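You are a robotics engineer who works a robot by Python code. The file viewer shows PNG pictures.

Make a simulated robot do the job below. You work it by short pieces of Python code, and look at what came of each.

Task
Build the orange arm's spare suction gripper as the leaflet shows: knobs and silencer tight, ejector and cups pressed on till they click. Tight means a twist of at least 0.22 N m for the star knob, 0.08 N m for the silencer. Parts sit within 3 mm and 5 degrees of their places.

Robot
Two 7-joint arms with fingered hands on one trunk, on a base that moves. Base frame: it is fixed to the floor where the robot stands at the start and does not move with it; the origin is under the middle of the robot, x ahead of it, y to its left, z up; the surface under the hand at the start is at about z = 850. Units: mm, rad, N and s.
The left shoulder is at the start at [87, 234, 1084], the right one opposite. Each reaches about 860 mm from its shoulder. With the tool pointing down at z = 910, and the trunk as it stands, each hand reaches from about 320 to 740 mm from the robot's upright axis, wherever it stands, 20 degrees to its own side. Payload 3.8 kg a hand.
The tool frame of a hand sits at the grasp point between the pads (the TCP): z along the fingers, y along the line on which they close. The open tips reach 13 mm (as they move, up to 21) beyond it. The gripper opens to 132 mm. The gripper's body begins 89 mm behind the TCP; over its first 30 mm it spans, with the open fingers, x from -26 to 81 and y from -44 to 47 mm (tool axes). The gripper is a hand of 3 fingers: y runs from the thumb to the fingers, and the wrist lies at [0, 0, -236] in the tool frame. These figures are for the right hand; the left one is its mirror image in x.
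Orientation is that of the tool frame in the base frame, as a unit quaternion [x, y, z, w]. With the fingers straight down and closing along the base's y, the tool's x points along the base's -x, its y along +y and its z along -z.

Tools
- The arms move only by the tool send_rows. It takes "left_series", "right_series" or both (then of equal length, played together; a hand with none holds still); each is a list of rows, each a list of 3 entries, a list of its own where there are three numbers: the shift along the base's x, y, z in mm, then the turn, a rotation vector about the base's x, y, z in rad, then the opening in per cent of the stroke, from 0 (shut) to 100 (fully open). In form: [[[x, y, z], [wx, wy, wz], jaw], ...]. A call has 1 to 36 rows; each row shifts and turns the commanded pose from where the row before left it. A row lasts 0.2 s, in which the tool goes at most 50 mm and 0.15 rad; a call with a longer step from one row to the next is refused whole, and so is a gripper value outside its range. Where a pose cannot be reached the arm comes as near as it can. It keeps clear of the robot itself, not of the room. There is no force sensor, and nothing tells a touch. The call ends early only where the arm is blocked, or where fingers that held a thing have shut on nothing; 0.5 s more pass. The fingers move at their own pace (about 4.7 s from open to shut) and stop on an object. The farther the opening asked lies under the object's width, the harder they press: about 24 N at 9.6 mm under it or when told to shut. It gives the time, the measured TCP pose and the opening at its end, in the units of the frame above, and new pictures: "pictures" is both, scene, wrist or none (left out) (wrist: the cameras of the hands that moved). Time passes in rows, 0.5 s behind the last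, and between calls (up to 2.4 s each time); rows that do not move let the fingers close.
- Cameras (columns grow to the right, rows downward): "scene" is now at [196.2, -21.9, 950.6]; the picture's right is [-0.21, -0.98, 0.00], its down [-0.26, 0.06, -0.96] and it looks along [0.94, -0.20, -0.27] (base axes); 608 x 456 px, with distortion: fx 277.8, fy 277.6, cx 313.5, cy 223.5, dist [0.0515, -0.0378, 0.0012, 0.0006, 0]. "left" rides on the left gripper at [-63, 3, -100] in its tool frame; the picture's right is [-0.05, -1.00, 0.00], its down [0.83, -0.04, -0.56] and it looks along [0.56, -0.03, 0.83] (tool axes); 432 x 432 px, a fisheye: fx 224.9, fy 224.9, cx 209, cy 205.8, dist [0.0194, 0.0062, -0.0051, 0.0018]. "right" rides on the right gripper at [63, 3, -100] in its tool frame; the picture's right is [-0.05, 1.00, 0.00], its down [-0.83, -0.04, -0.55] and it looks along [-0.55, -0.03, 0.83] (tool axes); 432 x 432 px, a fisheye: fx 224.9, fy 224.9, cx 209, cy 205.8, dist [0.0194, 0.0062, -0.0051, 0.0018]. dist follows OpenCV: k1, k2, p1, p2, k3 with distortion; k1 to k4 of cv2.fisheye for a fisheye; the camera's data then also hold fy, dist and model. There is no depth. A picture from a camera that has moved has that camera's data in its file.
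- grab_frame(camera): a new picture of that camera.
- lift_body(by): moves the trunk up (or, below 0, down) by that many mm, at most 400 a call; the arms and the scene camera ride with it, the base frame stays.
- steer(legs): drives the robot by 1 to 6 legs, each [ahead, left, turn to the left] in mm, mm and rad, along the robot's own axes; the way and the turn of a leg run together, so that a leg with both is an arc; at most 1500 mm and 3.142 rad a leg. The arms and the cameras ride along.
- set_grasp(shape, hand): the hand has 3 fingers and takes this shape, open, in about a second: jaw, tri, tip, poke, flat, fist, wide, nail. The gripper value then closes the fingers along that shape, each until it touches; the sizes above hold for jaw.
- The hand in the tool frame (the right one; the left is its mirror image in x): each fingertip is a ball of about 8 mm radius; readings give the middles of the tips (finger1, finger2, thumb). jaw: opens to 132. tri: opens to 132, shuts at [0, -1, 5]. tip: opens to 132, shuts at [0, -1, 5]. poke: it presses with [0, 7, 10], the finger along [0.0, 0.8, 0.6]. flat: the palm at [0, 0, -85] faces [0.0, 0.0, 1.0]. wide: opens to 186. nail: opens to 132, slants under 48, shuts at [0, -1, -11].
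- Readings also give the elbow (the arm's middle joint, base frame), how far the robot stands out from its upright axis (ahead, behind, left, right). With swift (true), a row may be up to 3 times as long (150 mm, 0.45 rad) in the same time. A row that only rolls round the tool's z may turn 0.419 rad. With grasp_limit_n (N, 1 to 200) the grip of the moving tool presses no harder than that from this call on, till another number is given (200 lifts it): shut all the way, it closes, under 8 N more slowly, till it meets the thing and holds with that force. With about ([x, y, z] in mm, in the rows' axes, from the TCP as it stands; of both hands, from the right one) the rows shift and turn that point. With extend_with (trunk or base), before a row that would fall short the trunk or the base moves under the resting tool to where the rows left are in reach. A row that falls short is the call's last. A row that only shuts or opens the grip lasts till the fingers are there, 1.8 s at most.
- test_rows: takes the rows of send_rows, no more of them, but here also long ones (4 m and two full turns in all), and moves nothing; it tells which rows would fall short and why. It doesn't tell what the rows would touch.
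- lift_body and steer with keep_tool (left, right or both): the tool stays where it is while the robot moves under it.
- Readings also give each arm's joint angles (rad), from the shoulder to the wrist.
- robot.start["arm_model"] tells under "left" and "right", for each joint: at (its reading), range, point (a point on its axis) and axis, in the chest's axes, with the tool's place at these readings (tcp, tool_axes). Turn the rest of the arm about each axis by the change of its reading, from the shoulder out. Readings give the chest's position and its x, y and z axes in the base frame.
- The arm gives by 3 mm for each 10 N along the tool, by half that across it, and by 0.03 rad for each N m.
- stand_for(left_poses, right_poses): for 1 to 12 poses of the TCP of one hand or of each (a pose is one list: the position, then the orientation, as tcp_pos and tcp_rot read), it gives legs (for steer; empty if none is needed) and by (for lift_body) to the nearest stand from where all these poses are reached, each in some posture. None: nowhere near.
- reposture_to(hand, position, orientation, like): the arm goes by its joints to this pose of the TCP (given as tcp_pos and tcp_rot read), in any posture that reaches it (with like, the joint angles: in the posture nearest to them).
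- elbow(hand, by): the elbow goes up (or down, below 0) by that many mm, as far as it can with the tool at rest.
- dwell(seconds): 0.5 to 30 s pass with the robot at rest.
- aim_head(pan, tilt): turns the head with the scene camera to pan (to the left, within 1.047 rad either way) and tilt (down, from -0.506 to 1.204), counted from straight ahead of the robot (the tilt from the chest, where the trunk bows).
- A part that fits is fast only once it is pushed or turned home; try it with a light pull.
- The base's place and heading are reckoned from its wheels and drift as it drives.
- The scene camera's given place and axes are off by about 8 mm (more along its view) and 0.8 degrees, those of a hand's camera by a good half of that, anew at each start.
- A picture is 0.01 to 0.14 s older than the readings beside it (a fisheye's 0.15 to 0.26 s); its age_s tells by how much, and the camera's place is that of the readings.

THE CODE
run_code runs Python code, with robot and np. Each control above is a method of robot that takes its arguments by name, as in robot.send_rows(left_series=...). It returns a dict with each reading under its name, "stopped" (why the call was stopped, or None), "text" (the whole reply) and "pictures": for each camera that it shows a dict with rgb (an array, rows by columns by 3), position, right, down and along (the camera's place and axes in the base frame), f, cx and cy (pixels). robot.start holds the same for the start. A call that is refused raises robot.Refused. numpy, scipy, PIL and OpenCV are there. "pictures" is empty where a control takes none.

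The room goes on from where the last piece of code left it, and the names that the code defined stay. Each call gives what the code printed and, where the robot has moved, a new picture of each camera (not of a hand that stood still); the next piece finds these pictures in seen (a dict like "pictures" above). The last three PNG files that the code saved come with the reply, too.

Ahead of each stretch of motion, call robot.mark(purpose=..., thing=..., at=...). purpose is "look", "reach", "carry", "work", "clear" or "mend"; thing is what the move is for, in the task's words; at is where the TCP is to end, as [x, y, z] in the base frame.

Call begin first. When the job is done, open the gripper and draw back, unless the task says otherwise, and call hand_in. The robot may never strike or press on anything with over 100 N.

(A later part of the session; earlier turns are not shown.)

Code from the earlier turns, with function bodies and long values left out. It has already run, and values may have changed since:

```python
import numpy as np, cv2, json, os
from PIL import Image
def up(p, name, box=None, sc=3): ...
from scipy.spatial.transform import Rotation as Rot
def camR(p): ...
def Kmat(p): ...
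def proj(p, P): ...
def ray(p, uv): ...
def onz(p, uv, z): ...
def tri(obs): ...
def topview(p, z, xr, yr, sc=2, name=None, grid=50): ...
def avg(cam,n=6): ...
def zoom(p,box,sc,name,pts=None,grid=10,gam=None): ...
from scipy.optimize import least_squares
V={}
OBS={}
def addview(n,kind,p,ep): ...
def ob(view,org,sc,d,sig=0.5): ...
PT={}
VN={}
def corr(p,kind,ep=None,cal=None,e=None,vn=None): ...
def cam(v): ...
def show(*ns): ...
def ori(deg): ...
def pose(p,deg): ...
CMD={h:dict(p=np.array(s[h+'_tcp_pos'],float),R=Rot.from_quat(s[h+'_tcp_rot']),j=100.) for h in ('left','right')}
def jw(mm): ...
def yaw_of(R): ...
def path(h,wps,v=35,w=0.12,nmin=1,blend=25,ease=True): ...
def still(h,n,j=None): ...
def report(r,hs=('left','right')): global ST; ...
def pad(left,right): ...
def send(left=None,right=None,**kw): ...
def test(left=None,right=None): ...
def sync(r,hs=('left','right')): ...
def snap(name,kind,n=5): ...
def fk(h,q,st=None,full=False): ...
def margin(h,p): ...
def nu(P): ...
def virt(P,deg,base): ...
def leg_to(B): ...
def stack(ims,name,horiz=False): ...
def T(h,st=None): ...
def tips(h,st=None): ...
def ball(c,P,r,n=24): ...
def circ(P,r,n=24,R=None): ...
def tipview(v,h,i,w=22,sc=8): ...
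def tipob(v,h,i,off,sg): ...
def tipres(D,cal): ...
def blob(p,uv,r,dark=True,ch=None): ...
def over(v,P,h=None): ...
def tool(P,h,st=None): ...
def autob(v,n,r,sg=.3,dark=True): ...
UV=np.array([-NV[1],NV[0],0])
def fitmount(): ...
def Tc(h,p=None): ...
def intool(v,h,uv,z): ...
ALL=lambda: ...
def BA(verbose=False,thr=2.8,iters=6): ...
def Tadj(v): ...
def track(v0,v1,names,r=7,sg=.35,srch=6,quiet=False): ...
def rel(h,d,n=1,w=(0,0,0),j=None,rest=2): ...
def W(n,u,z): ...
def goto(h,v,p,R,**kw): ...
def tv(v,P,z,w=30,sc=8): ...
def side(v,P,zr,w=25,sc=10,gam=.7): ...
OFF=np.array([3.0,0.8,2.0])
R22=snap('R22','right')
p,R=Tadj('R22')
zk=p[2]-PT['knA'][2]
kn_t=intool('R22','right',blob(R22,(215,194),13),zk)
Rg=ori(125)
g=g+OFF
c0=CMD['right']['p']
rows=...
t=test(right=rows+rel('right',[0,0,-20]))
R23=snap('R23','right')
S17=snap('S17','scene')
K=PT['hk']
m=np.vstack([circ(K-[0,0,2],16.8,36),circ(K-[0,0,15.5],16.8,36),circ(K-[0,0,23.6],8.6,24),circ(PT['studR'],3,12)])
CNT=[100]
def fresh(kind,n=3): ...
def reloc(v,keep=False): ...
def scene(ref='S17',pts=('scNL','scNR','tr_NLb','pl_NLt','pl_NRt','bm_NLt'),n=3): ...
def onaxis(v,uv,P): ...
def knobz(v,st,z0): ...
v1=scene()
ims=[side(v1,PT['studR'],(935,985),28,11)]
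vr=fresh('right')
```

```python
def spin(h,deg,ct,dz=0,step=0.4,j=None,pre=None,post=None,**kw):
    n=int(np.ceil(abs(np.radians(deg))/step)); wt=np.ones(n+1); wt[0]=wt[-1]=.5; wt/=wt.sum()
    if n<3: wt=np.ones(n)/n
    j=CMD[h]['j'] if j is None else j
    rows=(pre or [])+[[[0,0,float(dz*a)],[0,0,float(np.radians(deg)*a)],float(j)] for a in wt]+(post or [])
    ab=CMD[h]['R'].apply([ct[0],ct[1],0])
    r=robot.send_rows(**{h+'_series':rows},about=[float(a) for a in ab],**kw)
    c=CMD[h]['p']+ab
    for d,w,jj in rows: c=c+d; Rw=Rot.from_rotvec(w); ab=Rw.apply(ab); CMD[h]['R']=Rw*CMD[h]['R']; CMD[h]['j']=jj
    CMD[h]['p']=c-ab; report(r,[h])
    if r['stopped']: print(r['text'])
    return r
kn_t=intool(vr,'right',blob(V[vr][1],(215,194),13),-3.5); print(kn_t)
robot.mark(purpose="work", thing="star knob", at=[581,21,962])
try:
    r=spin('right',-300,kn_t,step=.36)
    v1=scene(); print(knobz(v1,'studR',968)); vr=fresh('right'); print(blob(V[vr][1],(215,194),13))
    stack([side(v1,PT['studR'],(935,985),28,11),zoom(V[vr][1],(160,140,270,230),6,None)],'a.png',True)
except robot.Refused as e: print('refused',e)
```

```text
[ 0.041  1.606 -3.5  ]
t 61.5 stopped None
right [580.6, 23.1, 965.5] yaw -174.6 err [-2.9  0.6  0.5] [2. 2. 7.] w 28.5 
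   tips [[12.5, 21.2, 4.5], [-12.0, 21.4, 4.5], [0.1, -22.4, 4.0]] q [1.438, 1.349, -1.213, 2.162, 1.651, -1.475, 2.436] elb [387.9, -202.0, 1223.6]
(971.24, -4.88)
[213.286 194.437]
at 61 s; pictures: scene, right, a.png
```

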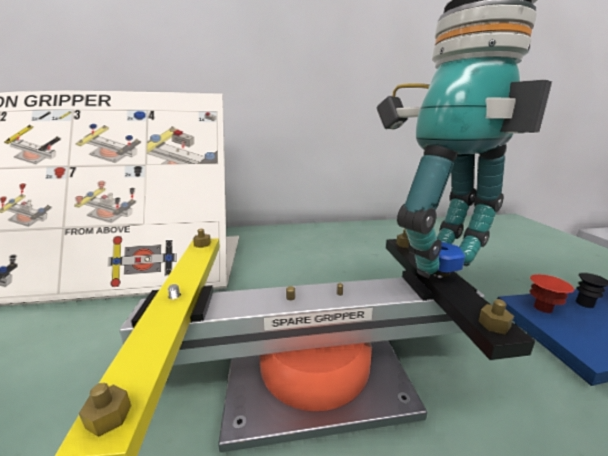

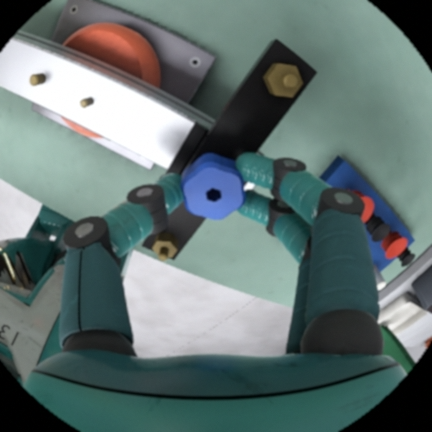

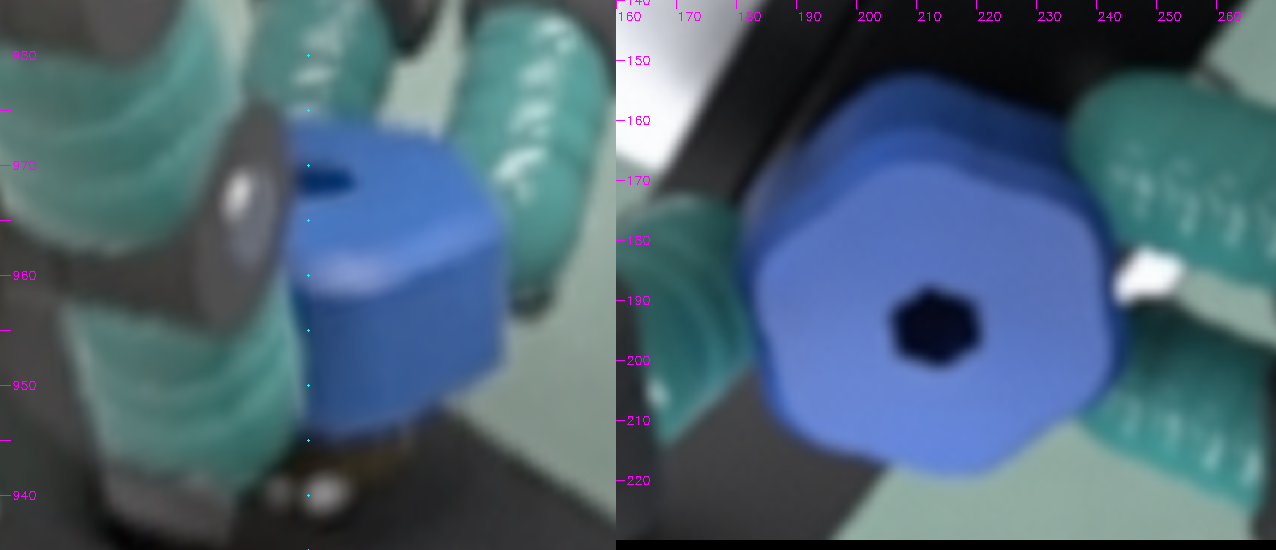

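```python
kn_t=np.array([0,1.4,0])
r=spin('right',300,kn_t,step=.41,j=jw(41),pre=still('right',1,jw(41)))
v1=scene(); print(knobz(v1,'studR',968.5)); vr=fresh('right'); print(blob(V[vr][1],(215,194),13))
stack([side(v1,PT['studR'],(935,985),28,11),zoom(V[vr][1],(160,140,270,230),6,None)],'a.png',True)
```

```text
t 65.7 stopped None
right [581.5, 21.5, 963.3] yaw 125.1 err [-3.3 -0.4 -1.7] [-3. -1.  1.] w 40.3 
   tips [[11.9, 28.1, 4.8], [-11.8, 29.1, 6.5], [0.9, -30.0, 4.1]] q [1.342, 1.319, -1.105, 2.154, 1.62, -1.531, -2.793] elb [385.5, -205.0, 1208.3]
(968.61, 0.32)
[213.248 196.179]
at 66 s; pictures: scene, right, a.png
```

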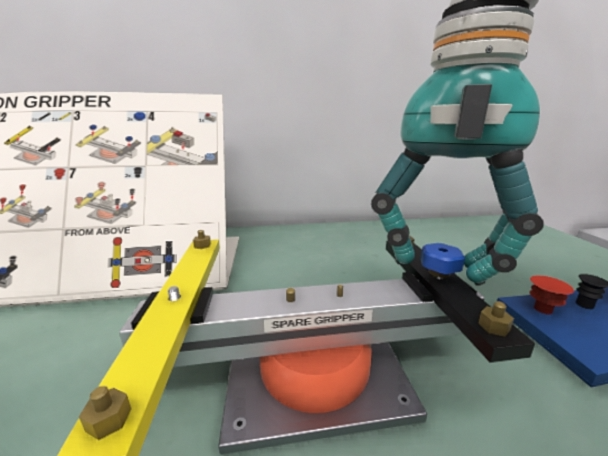

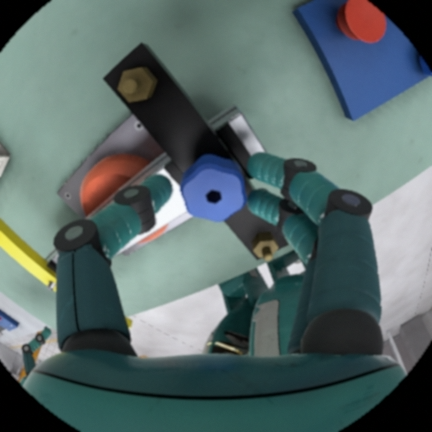

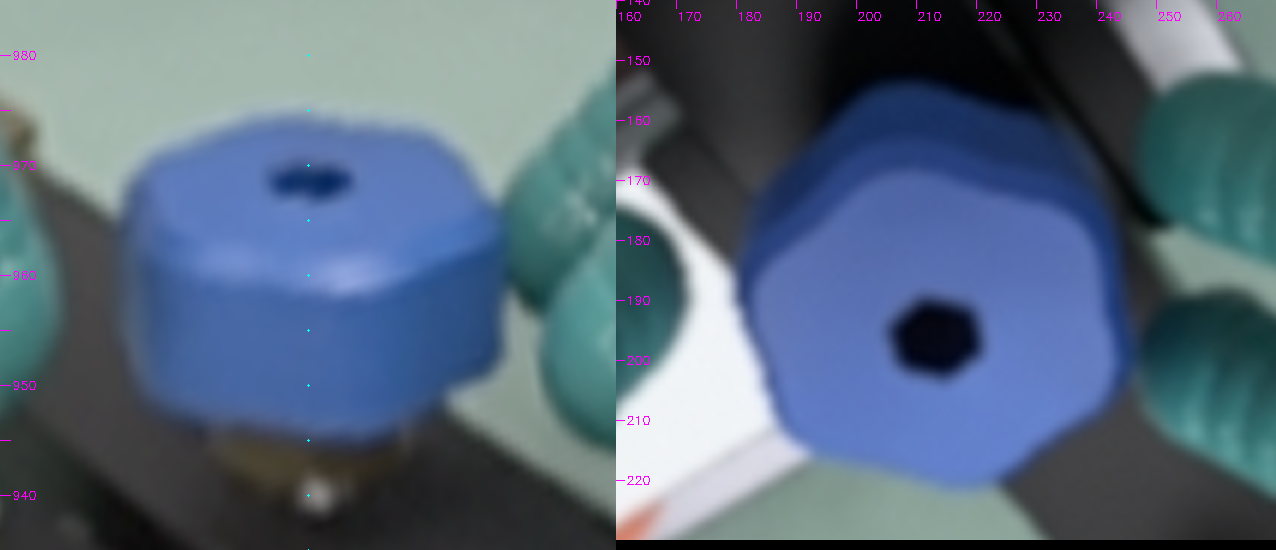

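```python
def knobang(vr,z=-5):
    p=V[vr][1]; c=corr(p,'right'); u=blob(p,(213,195),13); ct=intool(vr,'right',u,z); t,R=Tc('right',p)
    th=np.radians(np.arange(0,360,2.)); rr=np.arange(7,19,.5); RR,TT=np.meshgrid(rr,th)
    Q=t+R.apply((ct+np.stack([RR*np.cos(TT),RR*np.sin(TT),0*RR],-1)).reshape(-1,3)); uv=proj(c,Q).reshape(len(th),len(rr),2).astype(np.float32)
    A=cv2.remap(p['rgb'].astype(np.float32),uv[...,0],uv[...,1],cv2.INTER_LINEAR)
    d=np.linalg.norm(A-A[:,4:8].mean(1,keepdims=True),axis=2); ins=np.minimum.accumulate(np.clip(1-(d-12)/25,0,1)[:,6:],axis=1); rad=rr[6]+.5*ins.sum(1)
    h6=(rad*np.exp(6j*th)).mean(); a=np.degrees(np.angle(h6))/6
    return dict(rel=round(float(a),1),amp=round(2*abs(h6),2),world=round(float((yaw_of(R)-a)%60),1),ct=ct[:2].round(1).tolist())
print(knobang(vr),knobang('R23',-3))
def stroke(st,z0,deg=300,lim=10,dz=-1.0,back=None):
    r=spin('right',-deg,kn_t,dz=dz,step=.36,j=0,pre=still('right',2,0),grasp_limit_n=lim)
    va=fresh('right'); print(' END',knobang(va))
    r=spin('right',back or deg,kn_t,step=.41,j=jw(41),pre=still('right',1,jw(41)))
    v1=scene(); vb=fresh('right'); z=knobz(v1,st,z0+dz); print(' FREE',z,knobang(vb))
    return z[0],np.hstack([side(v1,PT[st],(935,980),28,10),zoom(V[va][1],(160,140,270,230),5,None),zoom(V[vb][1],(160,140,270,230),5,None)])
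z=968.6; ims=[]
for i in range(2):
    z1,im=stroke('studR',z); ims.append(im); done=z-z1<.75; z=z1
    if done: break
stack(ims,'a.png')
```

```text
{'rel': -10.1, 'amp': np.float64(0.75), 'world': 15.2, 'ct': [-0.2, 1.1]} {'rel': -7.0, 'amp': np.float64(0.8), 'world': 11.7, 'ct': [-0.0, 2.1]}
t 70.7 stopped None
right [579.7, 22.2, 961.9] yaw -174.8 err [-3.8 -0.3 -2.1] [-4. -4.  3.] w 27.9 
   tips [[12.4, 21.1, 5.5], [-12.5, 20.8, 5.1], [0.3, -22.9, 3.5]] q [1.422, 1.347, -1.201, 2.168, 1.637, -1.478, 2.449] elb [383.3, -204.0, 1224.8]
 END {'rel': -10.3, 'amp': np.float64(0.72), 'world': 15.2, 'ct': [-0.4, 0.7]}
t 74.8 stopped None
right [582.3, 21.2, 962.4] yaw 125.5 err [-2.5 -0.7 -1.6] [-4.  2.  8.] w 41.0 
   tips [[12.3, 27.6, 4.8], [-12.1, 28.2, 5.4], [0.4, -29.9, 4.1]] q [1.361, 1.325, -1.127, 2.154, 1.621, -1.522, -2.798] elb [387.1, -204.6, 1212.1]
 FREE (967.65, 0.26) {'rel': -11.2, 'amp': np.float64(0.73), 'world': 16.6, 'ct': [-0.7, 1.1]}
t 79.5 stopped None
right [580.2, 22.6, 961.6] yaw -175.0 err [-3.3  0.1 -1.4] [ 2. -2.  1.] w 29.0 
   tips [[12.0, 21.0, 4.7], [-11.2, 21.9, 4.8], [0.0, -23.5, 4.2]] q [1.431, 1.349, -1.218, 2.166, 1.639, -1.464, 2.447] elb [387.0, -205.3, 1226.1]
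 END {'rel': -11.3, 'amp': np.float64(0.75), 'world': 16.2, 'ct': [-0.8, 0.7]}
t 83.8 stopped None
right [581.8, 20.6, 959.3] yaw 125.4 err [-3.  -1.3 -3.7] [-1.  3.  7.] w 40.6 
   tips [[11.9, 28.1, 5.1], [-11.4, 29.4, 6.4], [0.6, -28.7, 4.5]] q [1.354, 1.326, -1.122, 2.155, 1.62, -1.518, -2.796] elb [384.7, -205.4, 1212.8]
 FREE (966.5, 0.25) {'rel': -12.2, 'amp': np.float64(0.76), 'world': 17.6, 'ct': [-0.4, 0.8]}
at 84 s; pictures: scene, a.png
```

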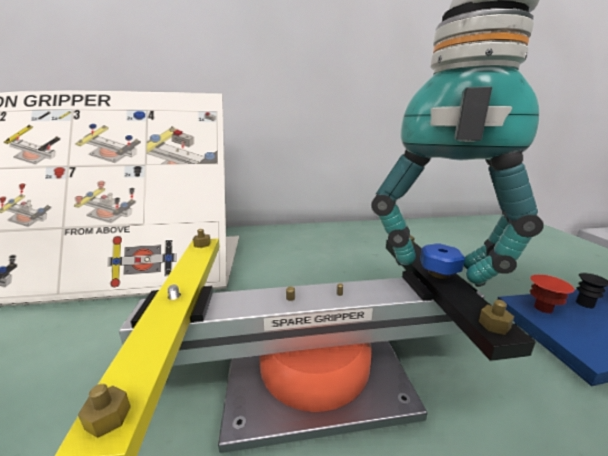

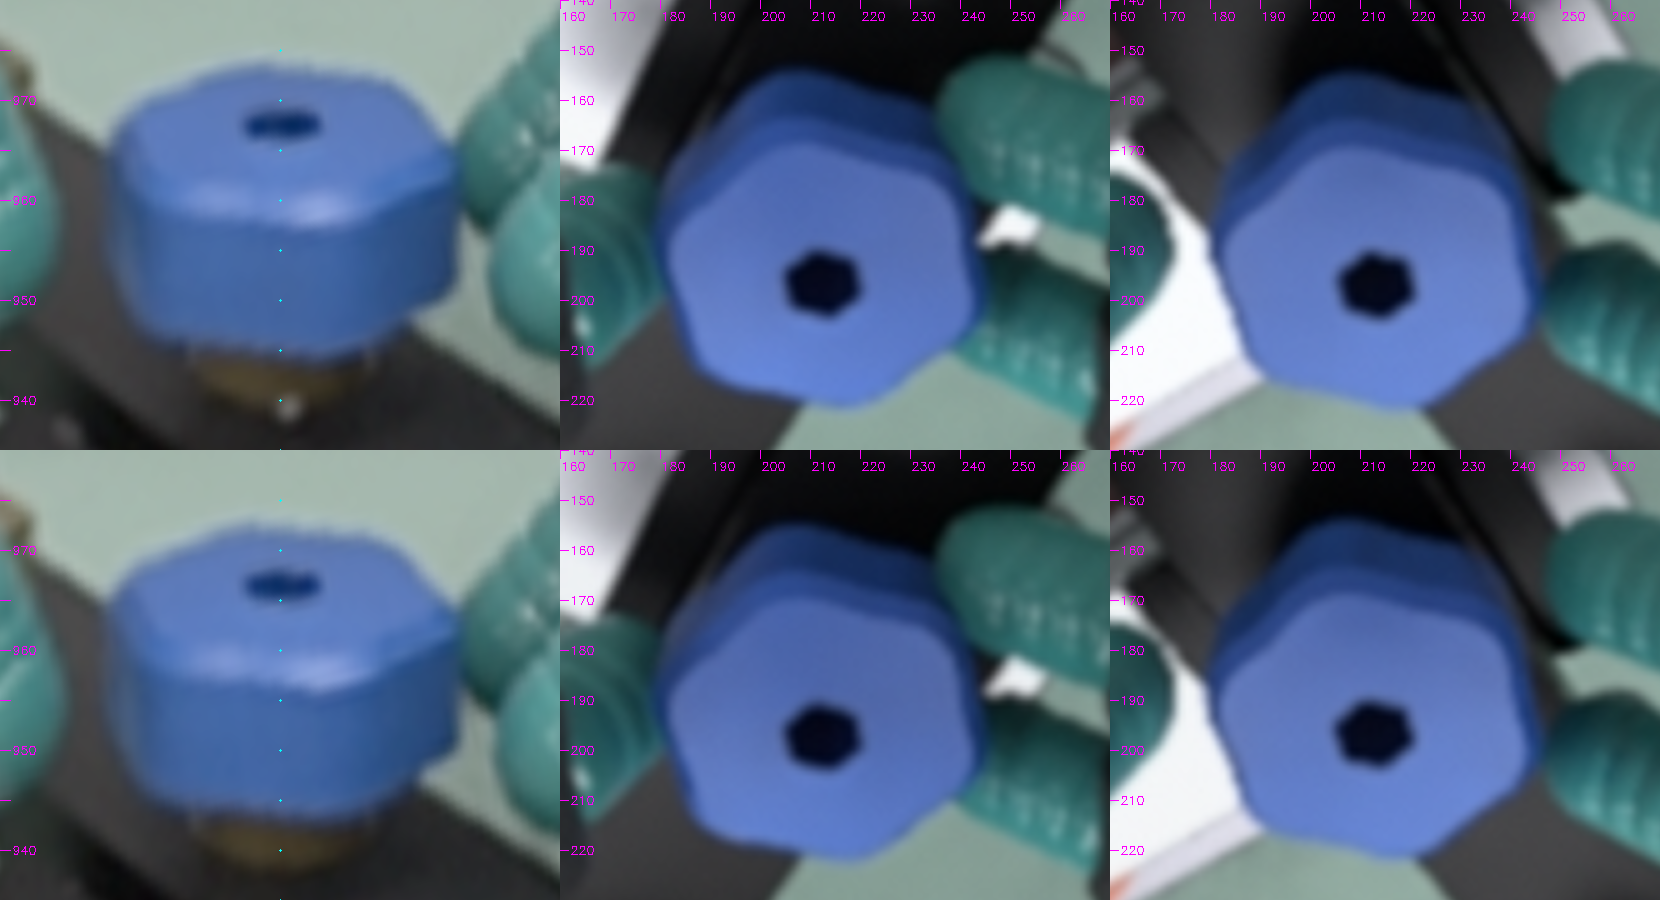

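```python
r=spin('right',-300,kn_t,dz=-1.0,step=.36,j=0,pre=still('right',2,0),grasp_limit_n=10)
va=fresh('right'); a=knobang(va); print(' END',a)
ims=[zoom(V[va][1],(160,140,270,230),5,None)]
if abs(a['rel']+12.2)<2.5:
    r=spin('right',306,kn_t,step=.41,j=jw(41),pre=still('right',1,jw(41)))
    v1=scene(); vb=fresh('right'); print(' FREE',knobz(v1,'studR',965.5),knobang(vb))
    ims+=[side(v1,PT['studR'],(935,980),28,10,gam=.5),zoom(V[vb][1],(160,140,270,230),5,None)]
stack(ims,'a.png',True)
```

```text
t 88.6 stopped None
right [579.9, 22.4, 957.9] yaw -174.8 err [-3.6 -0.1 -4.1] [-4. -4.  3.] w 27.8 
   tips [[12.8, 20.6, 5.2], [-12.2, 21.1, 5.3], [-0.4, -22.3, 4.0]] q [1.421, 1.347, -1.21, 2.168, 1.63, -1.47, 2.445] elb [388.4, -205.2, 1223.4]
 END {'rel': -12.2, 'amp': np.float64(0.66), 'world': 17.4, 'ct': [-1.3, -0.1]}
t 93.1 stopped None
right [580.8, 21.1, 960.0] yaw 131.5 err [-3.9 -0.9 -2. ] [-2.  1.  8.] w 40.1 
   tips [[11.5, 28.4, 5.3], [-12.4, 29.3, 6.6], [-0.5, -29.3, 4.4]] q [1.342, 1.319, -1.117, 2.154, 1.611, -1.522, -2.901] elb [389.6, -202.1, 1208.8]
 FREE (965.52, 0.34) {'rel': -9.7, 'amp': np.float64(0.8), 'world': 21.0, 'ct': [-1.0, 0.6]}
at 93 s; pictures: scene, right, a.png
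```

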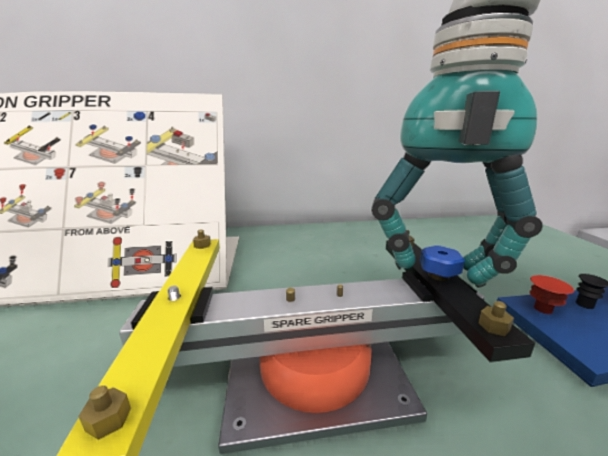

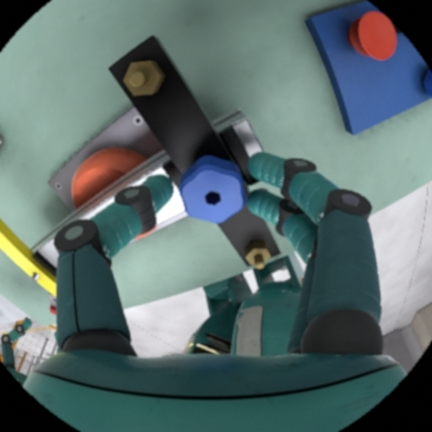

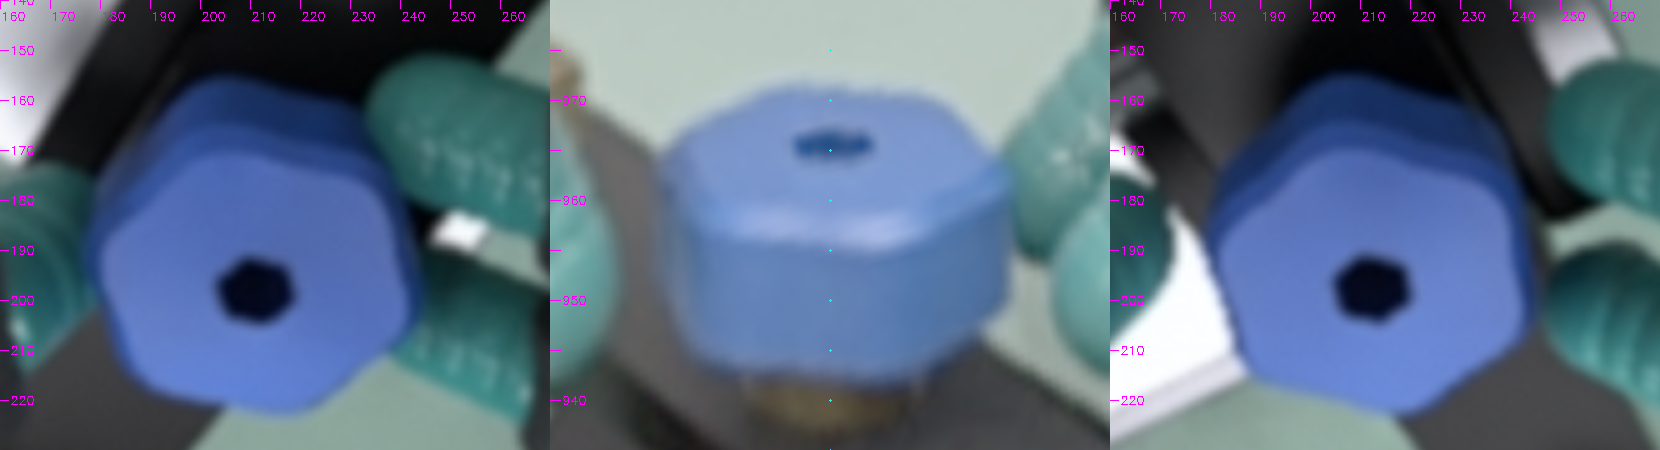

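```python
def rundown(nmax=6,seg=52,pre=True,lim=10):
    ims=[]; a0=knobang(fresh('right'))['rel']
    for i in range(nmax):
        r=spin('right',-seg,kn_t,dz=-0.12,step=.31,j=0,pre=still('right',2,0) if (i==0 and pre) else None,grasp_limit_n=lim)
        va=fresh('right'); a=knobang(va); print(' SEG',i,a); ims.append(zoom(V[va][1],(160,140,270,230),4,None))
        if abs(a['rel']-a0)>(3.5 if i==0 else 2.2): stack(ims[-3:],'a.png',True); return True
        a0=a['rel']
    stack(ims[-3:],'a.png',True); return False
print(rundown())
```

```text
t 95.3 stopped None
right [581.0, 20.2, 959.7] yaw 79.3 err [-4.  -0.7 -2.2] [-1.  4.  5.] w 28.0 
   tips [[11.5, 20.7, 4.4], [-12.2, 22.3, 4.7], [0.1, -23.3, 4.4]] q [1.353, 1.325, -1.131, 2.15, 1.618, -1.515, -1.998] elb [385.5, -205.0, 1212.7]
 SEG 0 {'rel': -7.8, 'amp': np.float64(0.76), 'world': 27.1, 'ct': [-1.4, 0.8]}
t 96.5 stopped None
right [580.9, 19.8, 959.0] yaw 27.3 err [-3.4 -0.1 -2.8] [1. 6. 5.] w 27.9 
   tips [[11.5, 20.7, 4.4], [-12.2, 22.3, 4.7], [0.1, -23.3, 4.4]] q [1.368, 1.333, -1.147, 2.152, 1.628, -1.506, -1.093] elb [387.7, -207.6, 1215.9]
 SEG 1 {'rel': -7.8, 'amp': np.float64(0.82), 'world': 35.0, 'ct': [-1.2, 1.0]}
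t 97.6 stopped None
right [578.5, 21.2, 958.6] yaw -25.1 err [-4.5  1.4 -3.1] [ 8.  7. -1.] w 27.9 
   tips [[11.5, 20.7, 4.4], [-12.2, 22.3, 4.7], [0.1, -23.3, 4.4]] q [1.37, 1.337, -1.161, 2.152, 1.63, -1.492, -0.185] elb [385.1, -205.3, 1215.3]
 SEG 2 {'rel': -8.7, 'amp': np.float64(0.58), 'world': 43.6, 'ct': [-0.9, 0.8]}
t 98.7 stopped None
right [579.4, 21.1, 959.5] yaw -76.9 err [-2.9  0.3 -2. ] [6. 1. 1.] w 27.7 
   tips [[11.5, 20.7, 4.4], [-12.2, 22.3, 4.7], [0.1, -23.3, 4.4]] q [1.395, 1.347, -1.182, 2.164, 1.632, -1.478, 0.73] elb [384.8, -206.8, 1219.7]
 SEG 3 {'rel': -7.9, 'amp': np.float64(0.49), 'world': 50.9, 'ct': [-0.7, 0.3]}
t 100.3 stopped None
right [578.4, 22.1, 960.2] yaw -128.8 err [-4.1  0.1 -1.2] [ 5. -2.  3.] w 27.8 
   tips [[11.5, 20.7, 4.4], [-12.2, 22.3, 4.7], [0.1, -23.3, 4.4]] q [1.408, 1.349, -1.199, 2.168, 1.632, -1.466, 1.637] elb [383.1, -206.0, 1220.7]
 SEG 4 {'rel': -9.5, 'amp': np.float64(0.82), 'world': 0.7, 'ct': [-1.0, 0.1]}
t 101.5 stopped None
right [580.6, 22.6, 959.2] yaw 179.4 err [-3.   0.1 -2.1] [ 6. -4.  7.] w 27.4 
   tips [[11.4, 20.0, 5.2], [-12.2, 22.3, 4.7], [0.1, -23.3, 4.4]] q [1.403, 1.344, -1.189, 2.164, 1.628, -1.475, 2.545] elb [388.7, -202.6, 1221.6]
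 SEG 5 {'rel': -16.2, 'amp': np.float64(0.68), 'world': 15.4, 'ct': [-1.1, 0.1]}
True
at 101 s; pictures: scene, right, a.png
```

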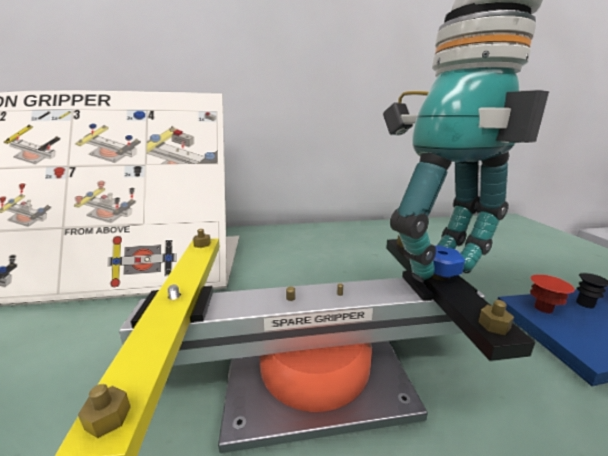

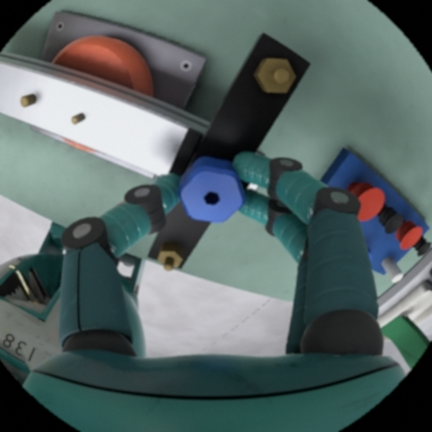

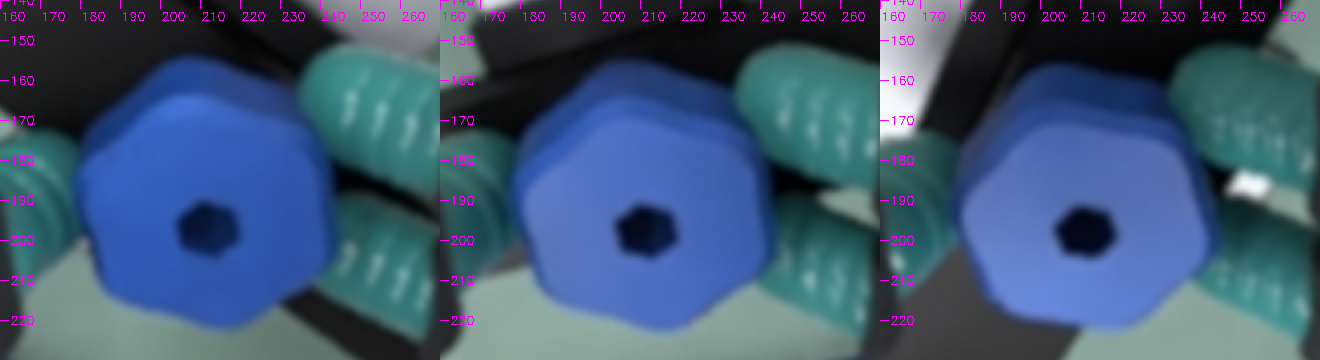

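```python
r=spin('right',138,kn_t,step=.41,j=jw(42),pre=still('right',1,jw(42)))
print(knobang(fresh('right')))
def tighten(nmax=7,seg=15,pre=True):
    ims=[]; a0=knobang(fresh('right'))['rel']
    for i in range(nmax):
        r=spin('right',-seg,kn_t,step=.1,j=0,pre=still('right',3,0) if (i==0 and pre) else None,grasp_limit_n=200)
        va=fresh('right'); a=knobang(va); lag=(a0-a['rel']+20)%60-20
        e=(Tc('right',V[va][1])[1]*CMD['right']['R'].inv()).as_rotvec()[2]*1e3
        print(' T',i,a,'lag',round(lag,1),'yaw err cam',round(e)); ims.append(zoom(V[va][1],(150,140,290,230),3.5,None)); a0=a['rel']
        if lag>.75*seg or r['stopped']: break
    stack(ims[-3:],'a.png',True)
tighten()
```

```text
t 105.0 stopped None
right [580.8, 20.3, 957.8] yaw -42.9 err [-1.9  0.2 -3.5] [2. 6. 1.] w 41.3 
   tips [[11.5, 29.4, 5.2], [-12.4, 28.4, 6.3], [0.5, -29.7, 4.1]] q [1.395, 1.347, -1.178, 2.157, 1.635, -1.485, 0.129] elb [383.4, -206.7, 1218.9]
{'rel': -0.8, 'amp': np.float64(0.72), 'world': 17.9, 'ct': [1.6, 0.8]}
t 107.6 stopped None
right [579.1, 20.2, 958.4] yaw -57.2 err [-3.3 -0.2 -2.9] [ 9.  4. 13.] w 27.5 
   tips [[11.6, 21.5, 5.1], [-12.2, 20.5, 5.0], [0.5, -23.0, 4.0]] q [1.388, 1.347, -1.175, 2.159, 1.634, -1.482, 0.379] elb [384.8, -205.6, 1219.2]
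 T 0 {'rel': -8.9, 'amp': np.float64(0.56), 'world': 11.7, 'ct': [0.1, 0.8]} lag 8.1 yaw err cam 13
t 108.6 stopped None
right [578.4, 21.3, 959.2] yaw -71.8 err [-3.9  0.6 -2.1] [ 8.  1. 21.] w 27.1 
   tips [[12.0, 19.9, 4.9], [-12.2, 20.5, 5.0], [0.3, -22.7, 3.0]] q [1.386, 1.347, -1.171, 2.166, 1.63, -1.482, 0.639] elb [384.8, -205.6, 1219.2]
 T 1 {'rel': -15.0, 'amp': np.float64(0.45), 'world': 3.2, 'ct': [-0.6, 0.6]} lag 6.1 yaw err cam 21
t 109.7 stopped None
right [578.4, 21.7, 958.2] yaw -86.8 err [-3.8  0.6 -3.1] [ 6.  3. 22.] w 27.7 
   tips [[12.1, 19.7, 4.0], [-12.6, 22.2, 4.8], [0.3, -22.7, 3.0]] q [1.386, 1.342, -1.169, 2.166, 1.63, -1.485, 0.902] elb [383.6, -208.4, 1215.5]
 T 2 {'rel': -21.1, 'amp': np.float64(0.5), 'world': 54.4, 'ct': [-1.7, 0.8]} lag 6.1 yaw err cam 23
t 111.0 stopped None
right [578.6, 25.2, 958.0] yaw -101.9 err [-3.7  3.8 -3.3] [ 9.  2. 19.] w 27.2 
   tips [[12.4, 17.0, 3.7], [-12.1, 23.8, 5.1], [0.3, -22.7, 3.0]] q [1.407, 1.34, -1.196, 2.164, 1.637, -1.471, 1.173] elb [388.3, -203.1, 1222.5]
 T 3 {'rel': -29.5, 'amp': np.float64(0.81), 'world': 47.5, 'ct': [-4.3, 0.8]} lag 8.4 yaw err cam 17
t 112.3 stopped None
right [581.1, 27.9, 958.1] yaw -116.4 err [-1.3  6.1 -3.2] [12. -4. 28.] w 26.2 
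   tips [[12.0, 14.8, 3.7], [-11.5, 24.0, 5.2], [-0.4, -21.1, 3.6]] q [1.405, 1.337, -1.192, 2.166, 1.63, -1.464, 1.431] elb [388.1, -205.0, 1224.2]
 T 4 {'rel': 17.1, 'amp': np.float64(0.8), 'world': 46.5, 'ct': [-7.1, 1.0]} lag 13.4 yaw err cam 27
at 112 s; pictures: scene, right, a.png
```

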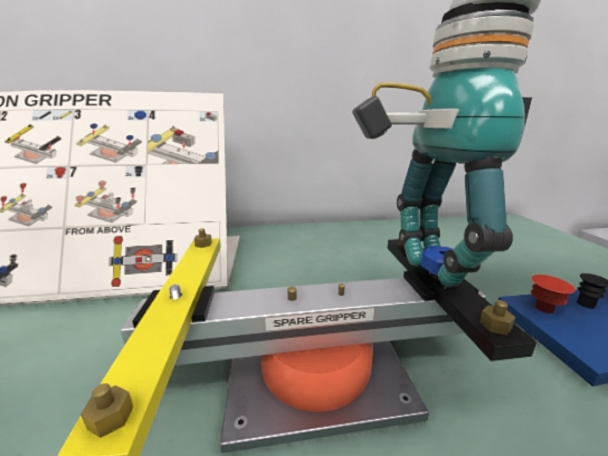

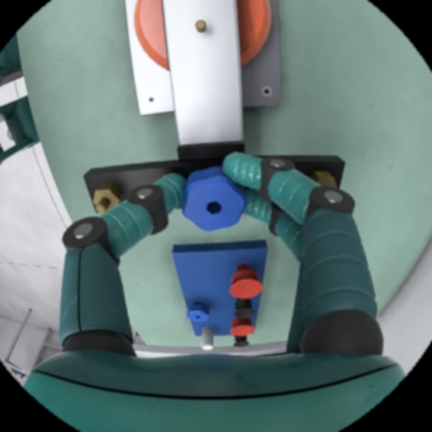

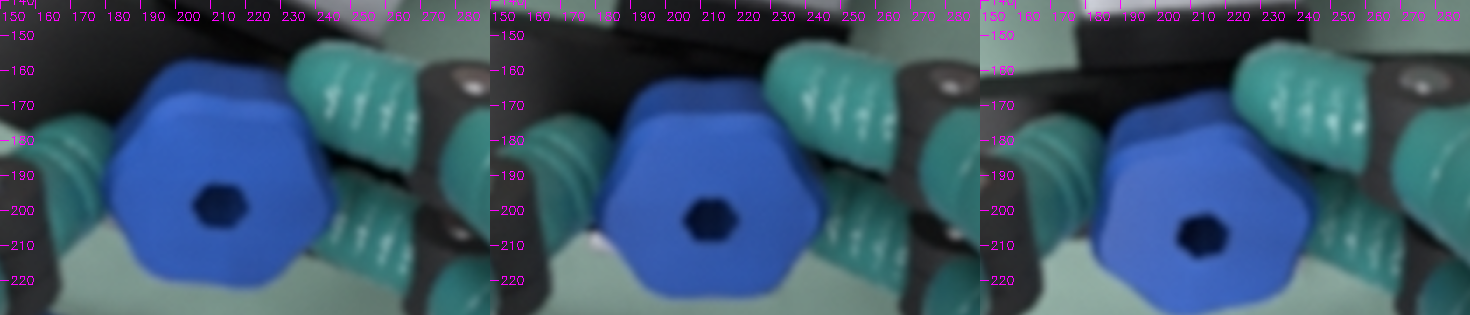

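```python
robot.mark(purpose="clear", thing="star knob", at=[581,21,1005])
r=send(right=still('right',1,jw(48)))
print(knobang(fresh('right')))
k=PT['knB']; c0=CMD['right']['p']; g=np.array([k[0],k[1],912])+OFF
rows=path('right',[(c0+[0,0,45],ori(-108),None),(g+[10,18,70],ori(-30),None),(g,ori(-18),None)],v=36,w=.14,blend=30)+still('right',2)
t=test(right=rows+rel('right',[0,0,-30])); assert 'every row' in t['text']
robot.mark(purpose="reach", thing="second star knob", at=[float(k[0]),float(k[1]),885])
r=send(right=rows)
R24=snap('R24','right'); S18=snap('S18','scene')
track('S17','S18',('scNL','scNR','tr_NLb','pl_NLt','pl_NRt','bm_NLt','pinL','pinR')); reloc('S18',True); print(knobz('S18','studR',964.5))
zoom(R24,(0,30,432,300),3.3,'a.png',over('R24',ALL()),gam=.7)
zoom(S18,(380,220,545,365),8,'b.png',over('S18',ALL()),gam=.6)
```

```text
t 113.5 stopped None
right [579.4, 21.5, 958.1] yaw -117.8 err [-3.  -0.3 -3.2] [ 3. -1.  3.] w 50.0 
   tips [[11.7, 32.9, 5.1], [-11.2, 31.6, 5.3], [0.3, -32.4, 3.5]] q [1.403, 1.349, -1.192, 2.166, 1.632, -1.473, 1.443] elb [384.5, -206.5, 1221.6]
{'rel': 14.4, 'amp': np.float64(0.72), 'world': 47.8, 'ct': [1.0, -0.2]}
TEST every row is in reach
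right fingertips at the last pose, as now bent (base frame): [[438.0, -158.0, 877.0], [461.0, -166.0, 877.0], [430.0, -224.0, 878.0]]
t 117.3 stopped None
right [439.9, -192.6, 910.4] yaw -17.6 err [-2.8 -0.6 -3.6] [3. 6. 7.] w 50.1 
   tips [[11.7, 32.9, 5.1], [-11.2, 31.6, 5.3], [0.3, -32.4, 3.5]] q [1.014, 2.039, -1.316, 2.162, 1.717, -1.023, -1.063] elb [185.4, -218.4, 1299.7]
  S18 scNL [-0.25 -0.25] 1.0;  S18 scNR [ 0.   -0.25] 0.99;  S18 tr_NLb [0.25 0.  ] 1.0;  S18 pl_NLt [-0.25 -0.25] 1.0;  S18 pl_NRt [ 0.   -0.25] 1.0;  S18 bm_NLt [ 0.   -0.25] 0.99;  S18 pinL [-0.25 -0.25] 0.98;  S18 pinR [ 0.  -0.5] 0.96;
(964.33, 0.31)
at 117 s; pictures: scene, right, a.png, b.png
```

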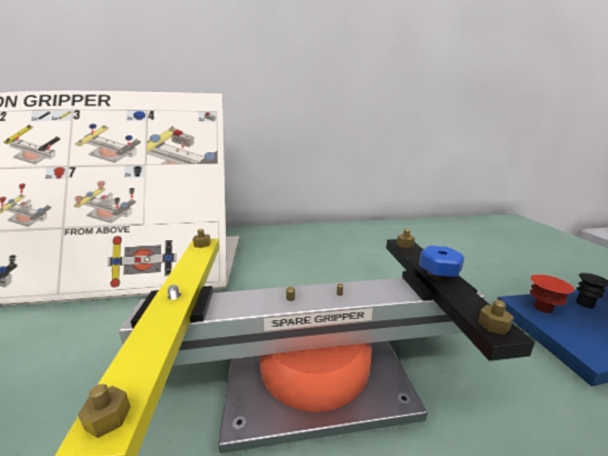

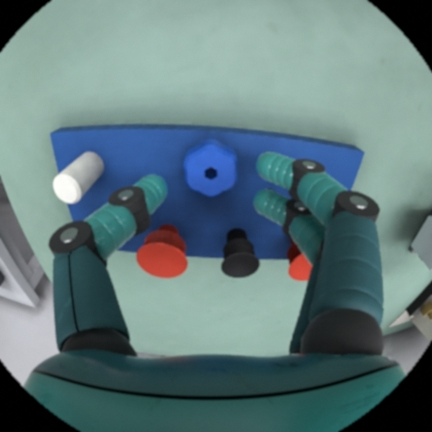

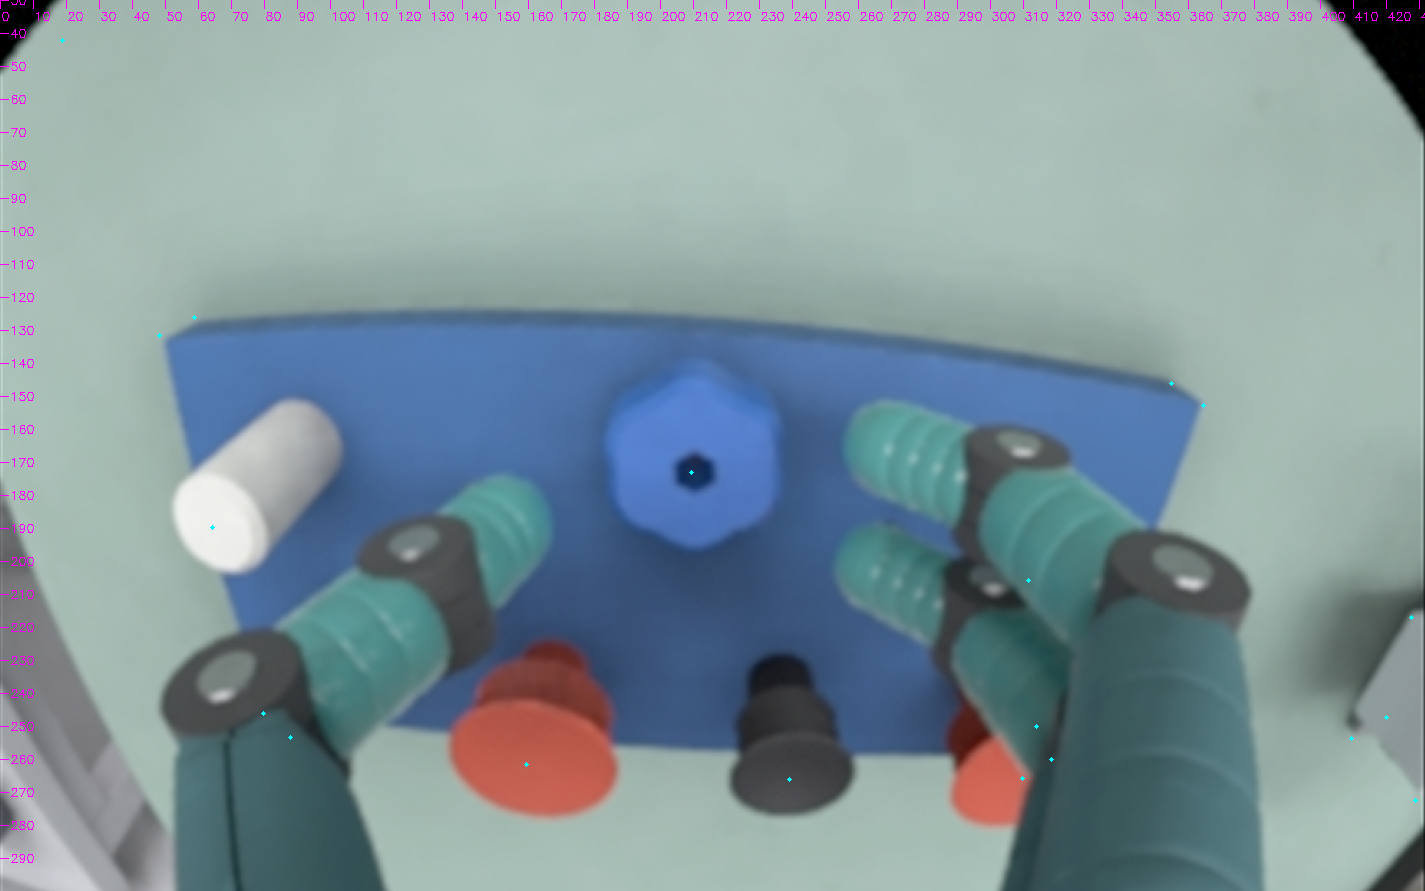

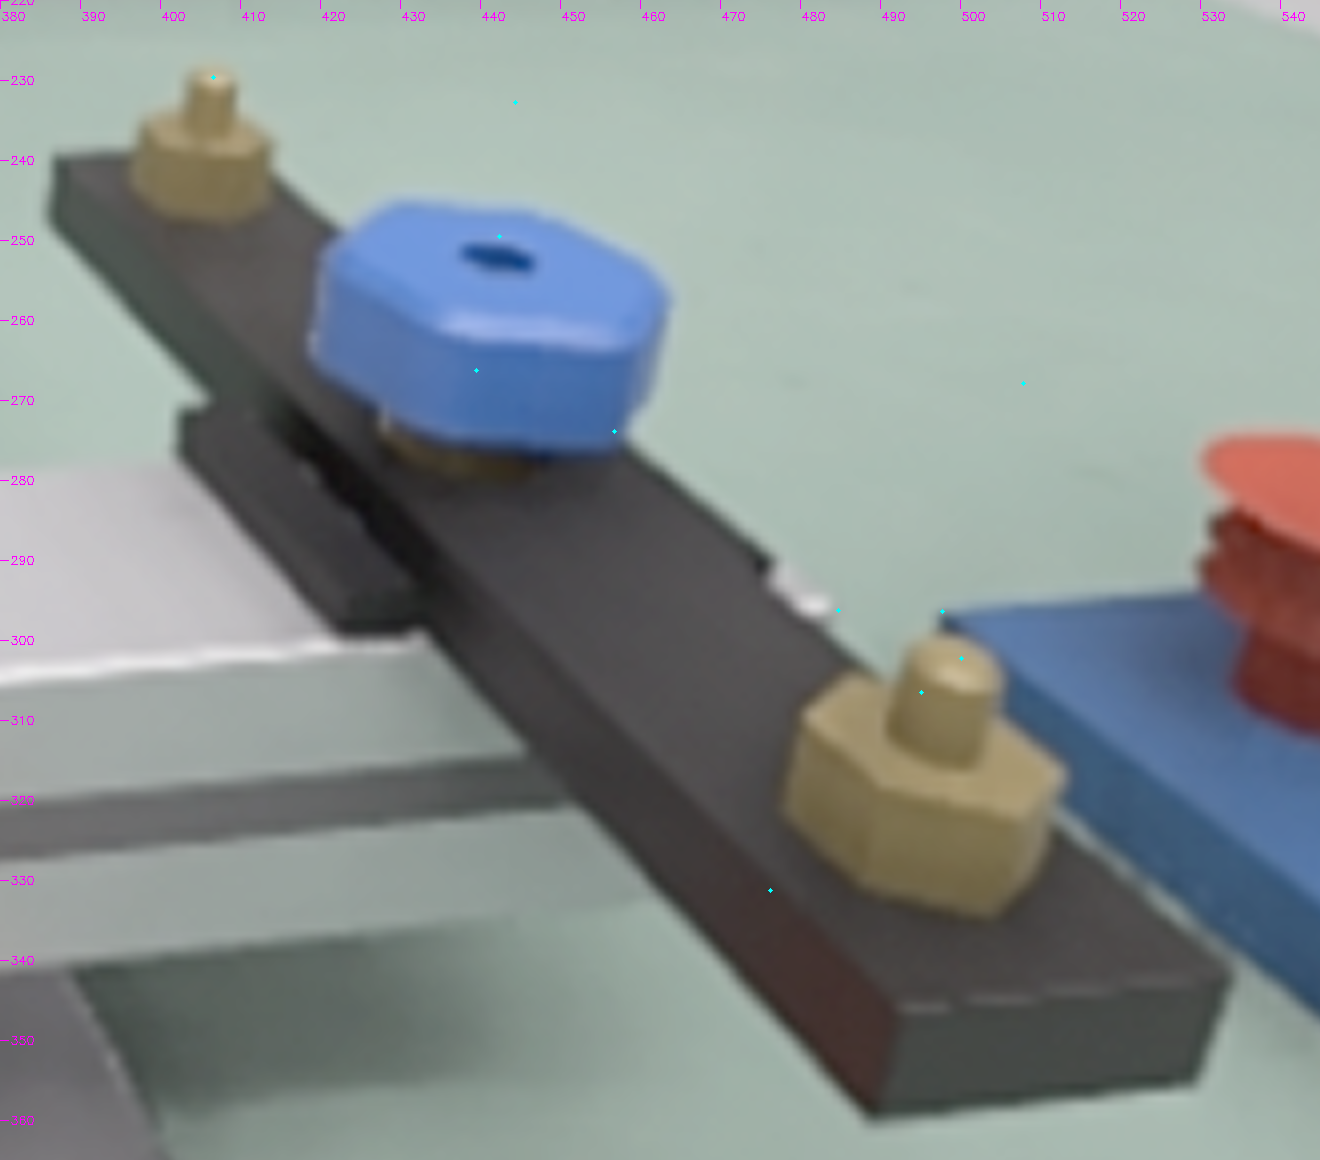

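```python
autob('R24','knB',11,.25)
ob('R24',(0,30),3.3,dict(red2=(533,758),blk1=(792,773),sil=(218,524),tr_NLt=(1204,403),tr_NRt=(162,342)))
BA(); show('knB','sil','red2','blk1')
k=PT['knB']; Rg=ori(-18); g=k+Rg.apply([0,-1.2,0]); g[2]=884.5
gp,gR=goto('right','R24',g,Rg); print(gp-CMD['right']['p'])
r=send(right=path('right',[(gp+[0,0,10],gR,jw(43)),(gp,None,None)],v=12)+still('right',3,0),grasp_limit_n=15)
R25=snap('R25','right'); print(knobang('R25',-3)); assert 26<r['right_width']<33
track('R24','R25',['tr_NLt','tr_NRt','sil'],quiet=True); reloc('R25')
p,R=Tadj('R25'); zk=p[2]-PT['knB'][2]; kn_t=intool('R25','right',blob(R25,(214,194),13),zk); print(p,kn_t)
Rg=ori(143); g=PT['studL']-Rg.apply(kn_t); g[2]=950+7+23.4+zk; g=g+OFF; c0=CMD['right']['p']
rows=[[[0,0,z],[0,0,0],0] for z in (4,9)]
CMD['right']['p']=c0+[0,0,13]
rows+=path('right',[(c0+[0,0,55],ori(-12),0),(W(480,150,1020),ori(40),0),(g+[0,0,38]-40*UV,ori(130),0),(g,Rg,0)],v=38,w=.142,blend=40)+still('right',2)
CMD['right']['p']=c0
print(len(rows)); t=test(right=rows+rel('right',[0,0,-20],rest=0)+rel('right',[0,0,0],4,w=(0,0,-5.6),rest=0)); assert 'every row' in t['text']
robot.mark(purpose="carry", thing="second star knob", at=[676,230,966])
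r=send(right=rows)
R26=snap('R26','right'); S19=snap('S19','scene'); L6=snap('L6','left')
zoom(R26,(60,30,380,300),4,'a.png',over('R26',ALL()),gam=.7)
zoom(S19,(125,215,235,310),10,'b.png',over('S19',ALL()),gam=.7)
zoom(L6,(130,300,260,385),9,'c.png',over('L6',ALL()),gam=.7)
```

```text
R24 knB [210.5 173.1] [1. 0.]
cost 120.5 n 414
knB [ 439.8 -192.8  888.7] [0.4 0.4 0.5]
sil [ 408.6 -279.2  904.8] [0.5 0.7 0.6]
red2 [ 489.1 -250.6  900. ] [0.6 0.6 0.5]
blk1 [ 514.1 -196.2  900.3] [0.5 0.5 0.5]
[ -1.22   -1.135 -25.207]
t 119.7 stopped None
right [438.7, -193.7, 885.8] yaw -17.9 err [-2.8 -0.5 -3. ] [0. 1. 5.] w 28.0 
   tips [[12.6, 22.4, 4.8], [-11.7, 22.6, 5.2], [-0.9, -22.1, 4.1]] q [0.974, 2.004, -1.346, 2.155, 1.656, -0.96, -1.025] elb [191.3, -219.8, 1289.7]
{'rel': 4.0, 'amp': np.float64(0.79), 'world': 37.8, 'ct': [-0.3, 1.7]}
[ 438.711 -194.411  886.199] [-0.554  1.672 -2.536]
26
TEST every row is in reach
right fingertips at the last pose, as now bent (base frame): [[689.0, 210.0, 952.0], [665.0, 208.0, 952.0], [675.0, 253.0, 953.0]]
t 125.4 stopped None
right [676.2, 232.0, 976.9] yaw 143.1 err [-3.5  0.3 -3. ] [-4. -5.  1.] w 27.9 
   tips [[12.6, 22.4, 4.8], [-11.7, 22.6, 5.2], [-0.9, -22.1, 4.1]] q [1.614, 0.625, -1.189, 1.679, 1.566, -1.639, -2.859] elb [542.2, -34.0, 1193.7]
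at 125 s; pictures: scene, right, a.png, b.png, c.png
```

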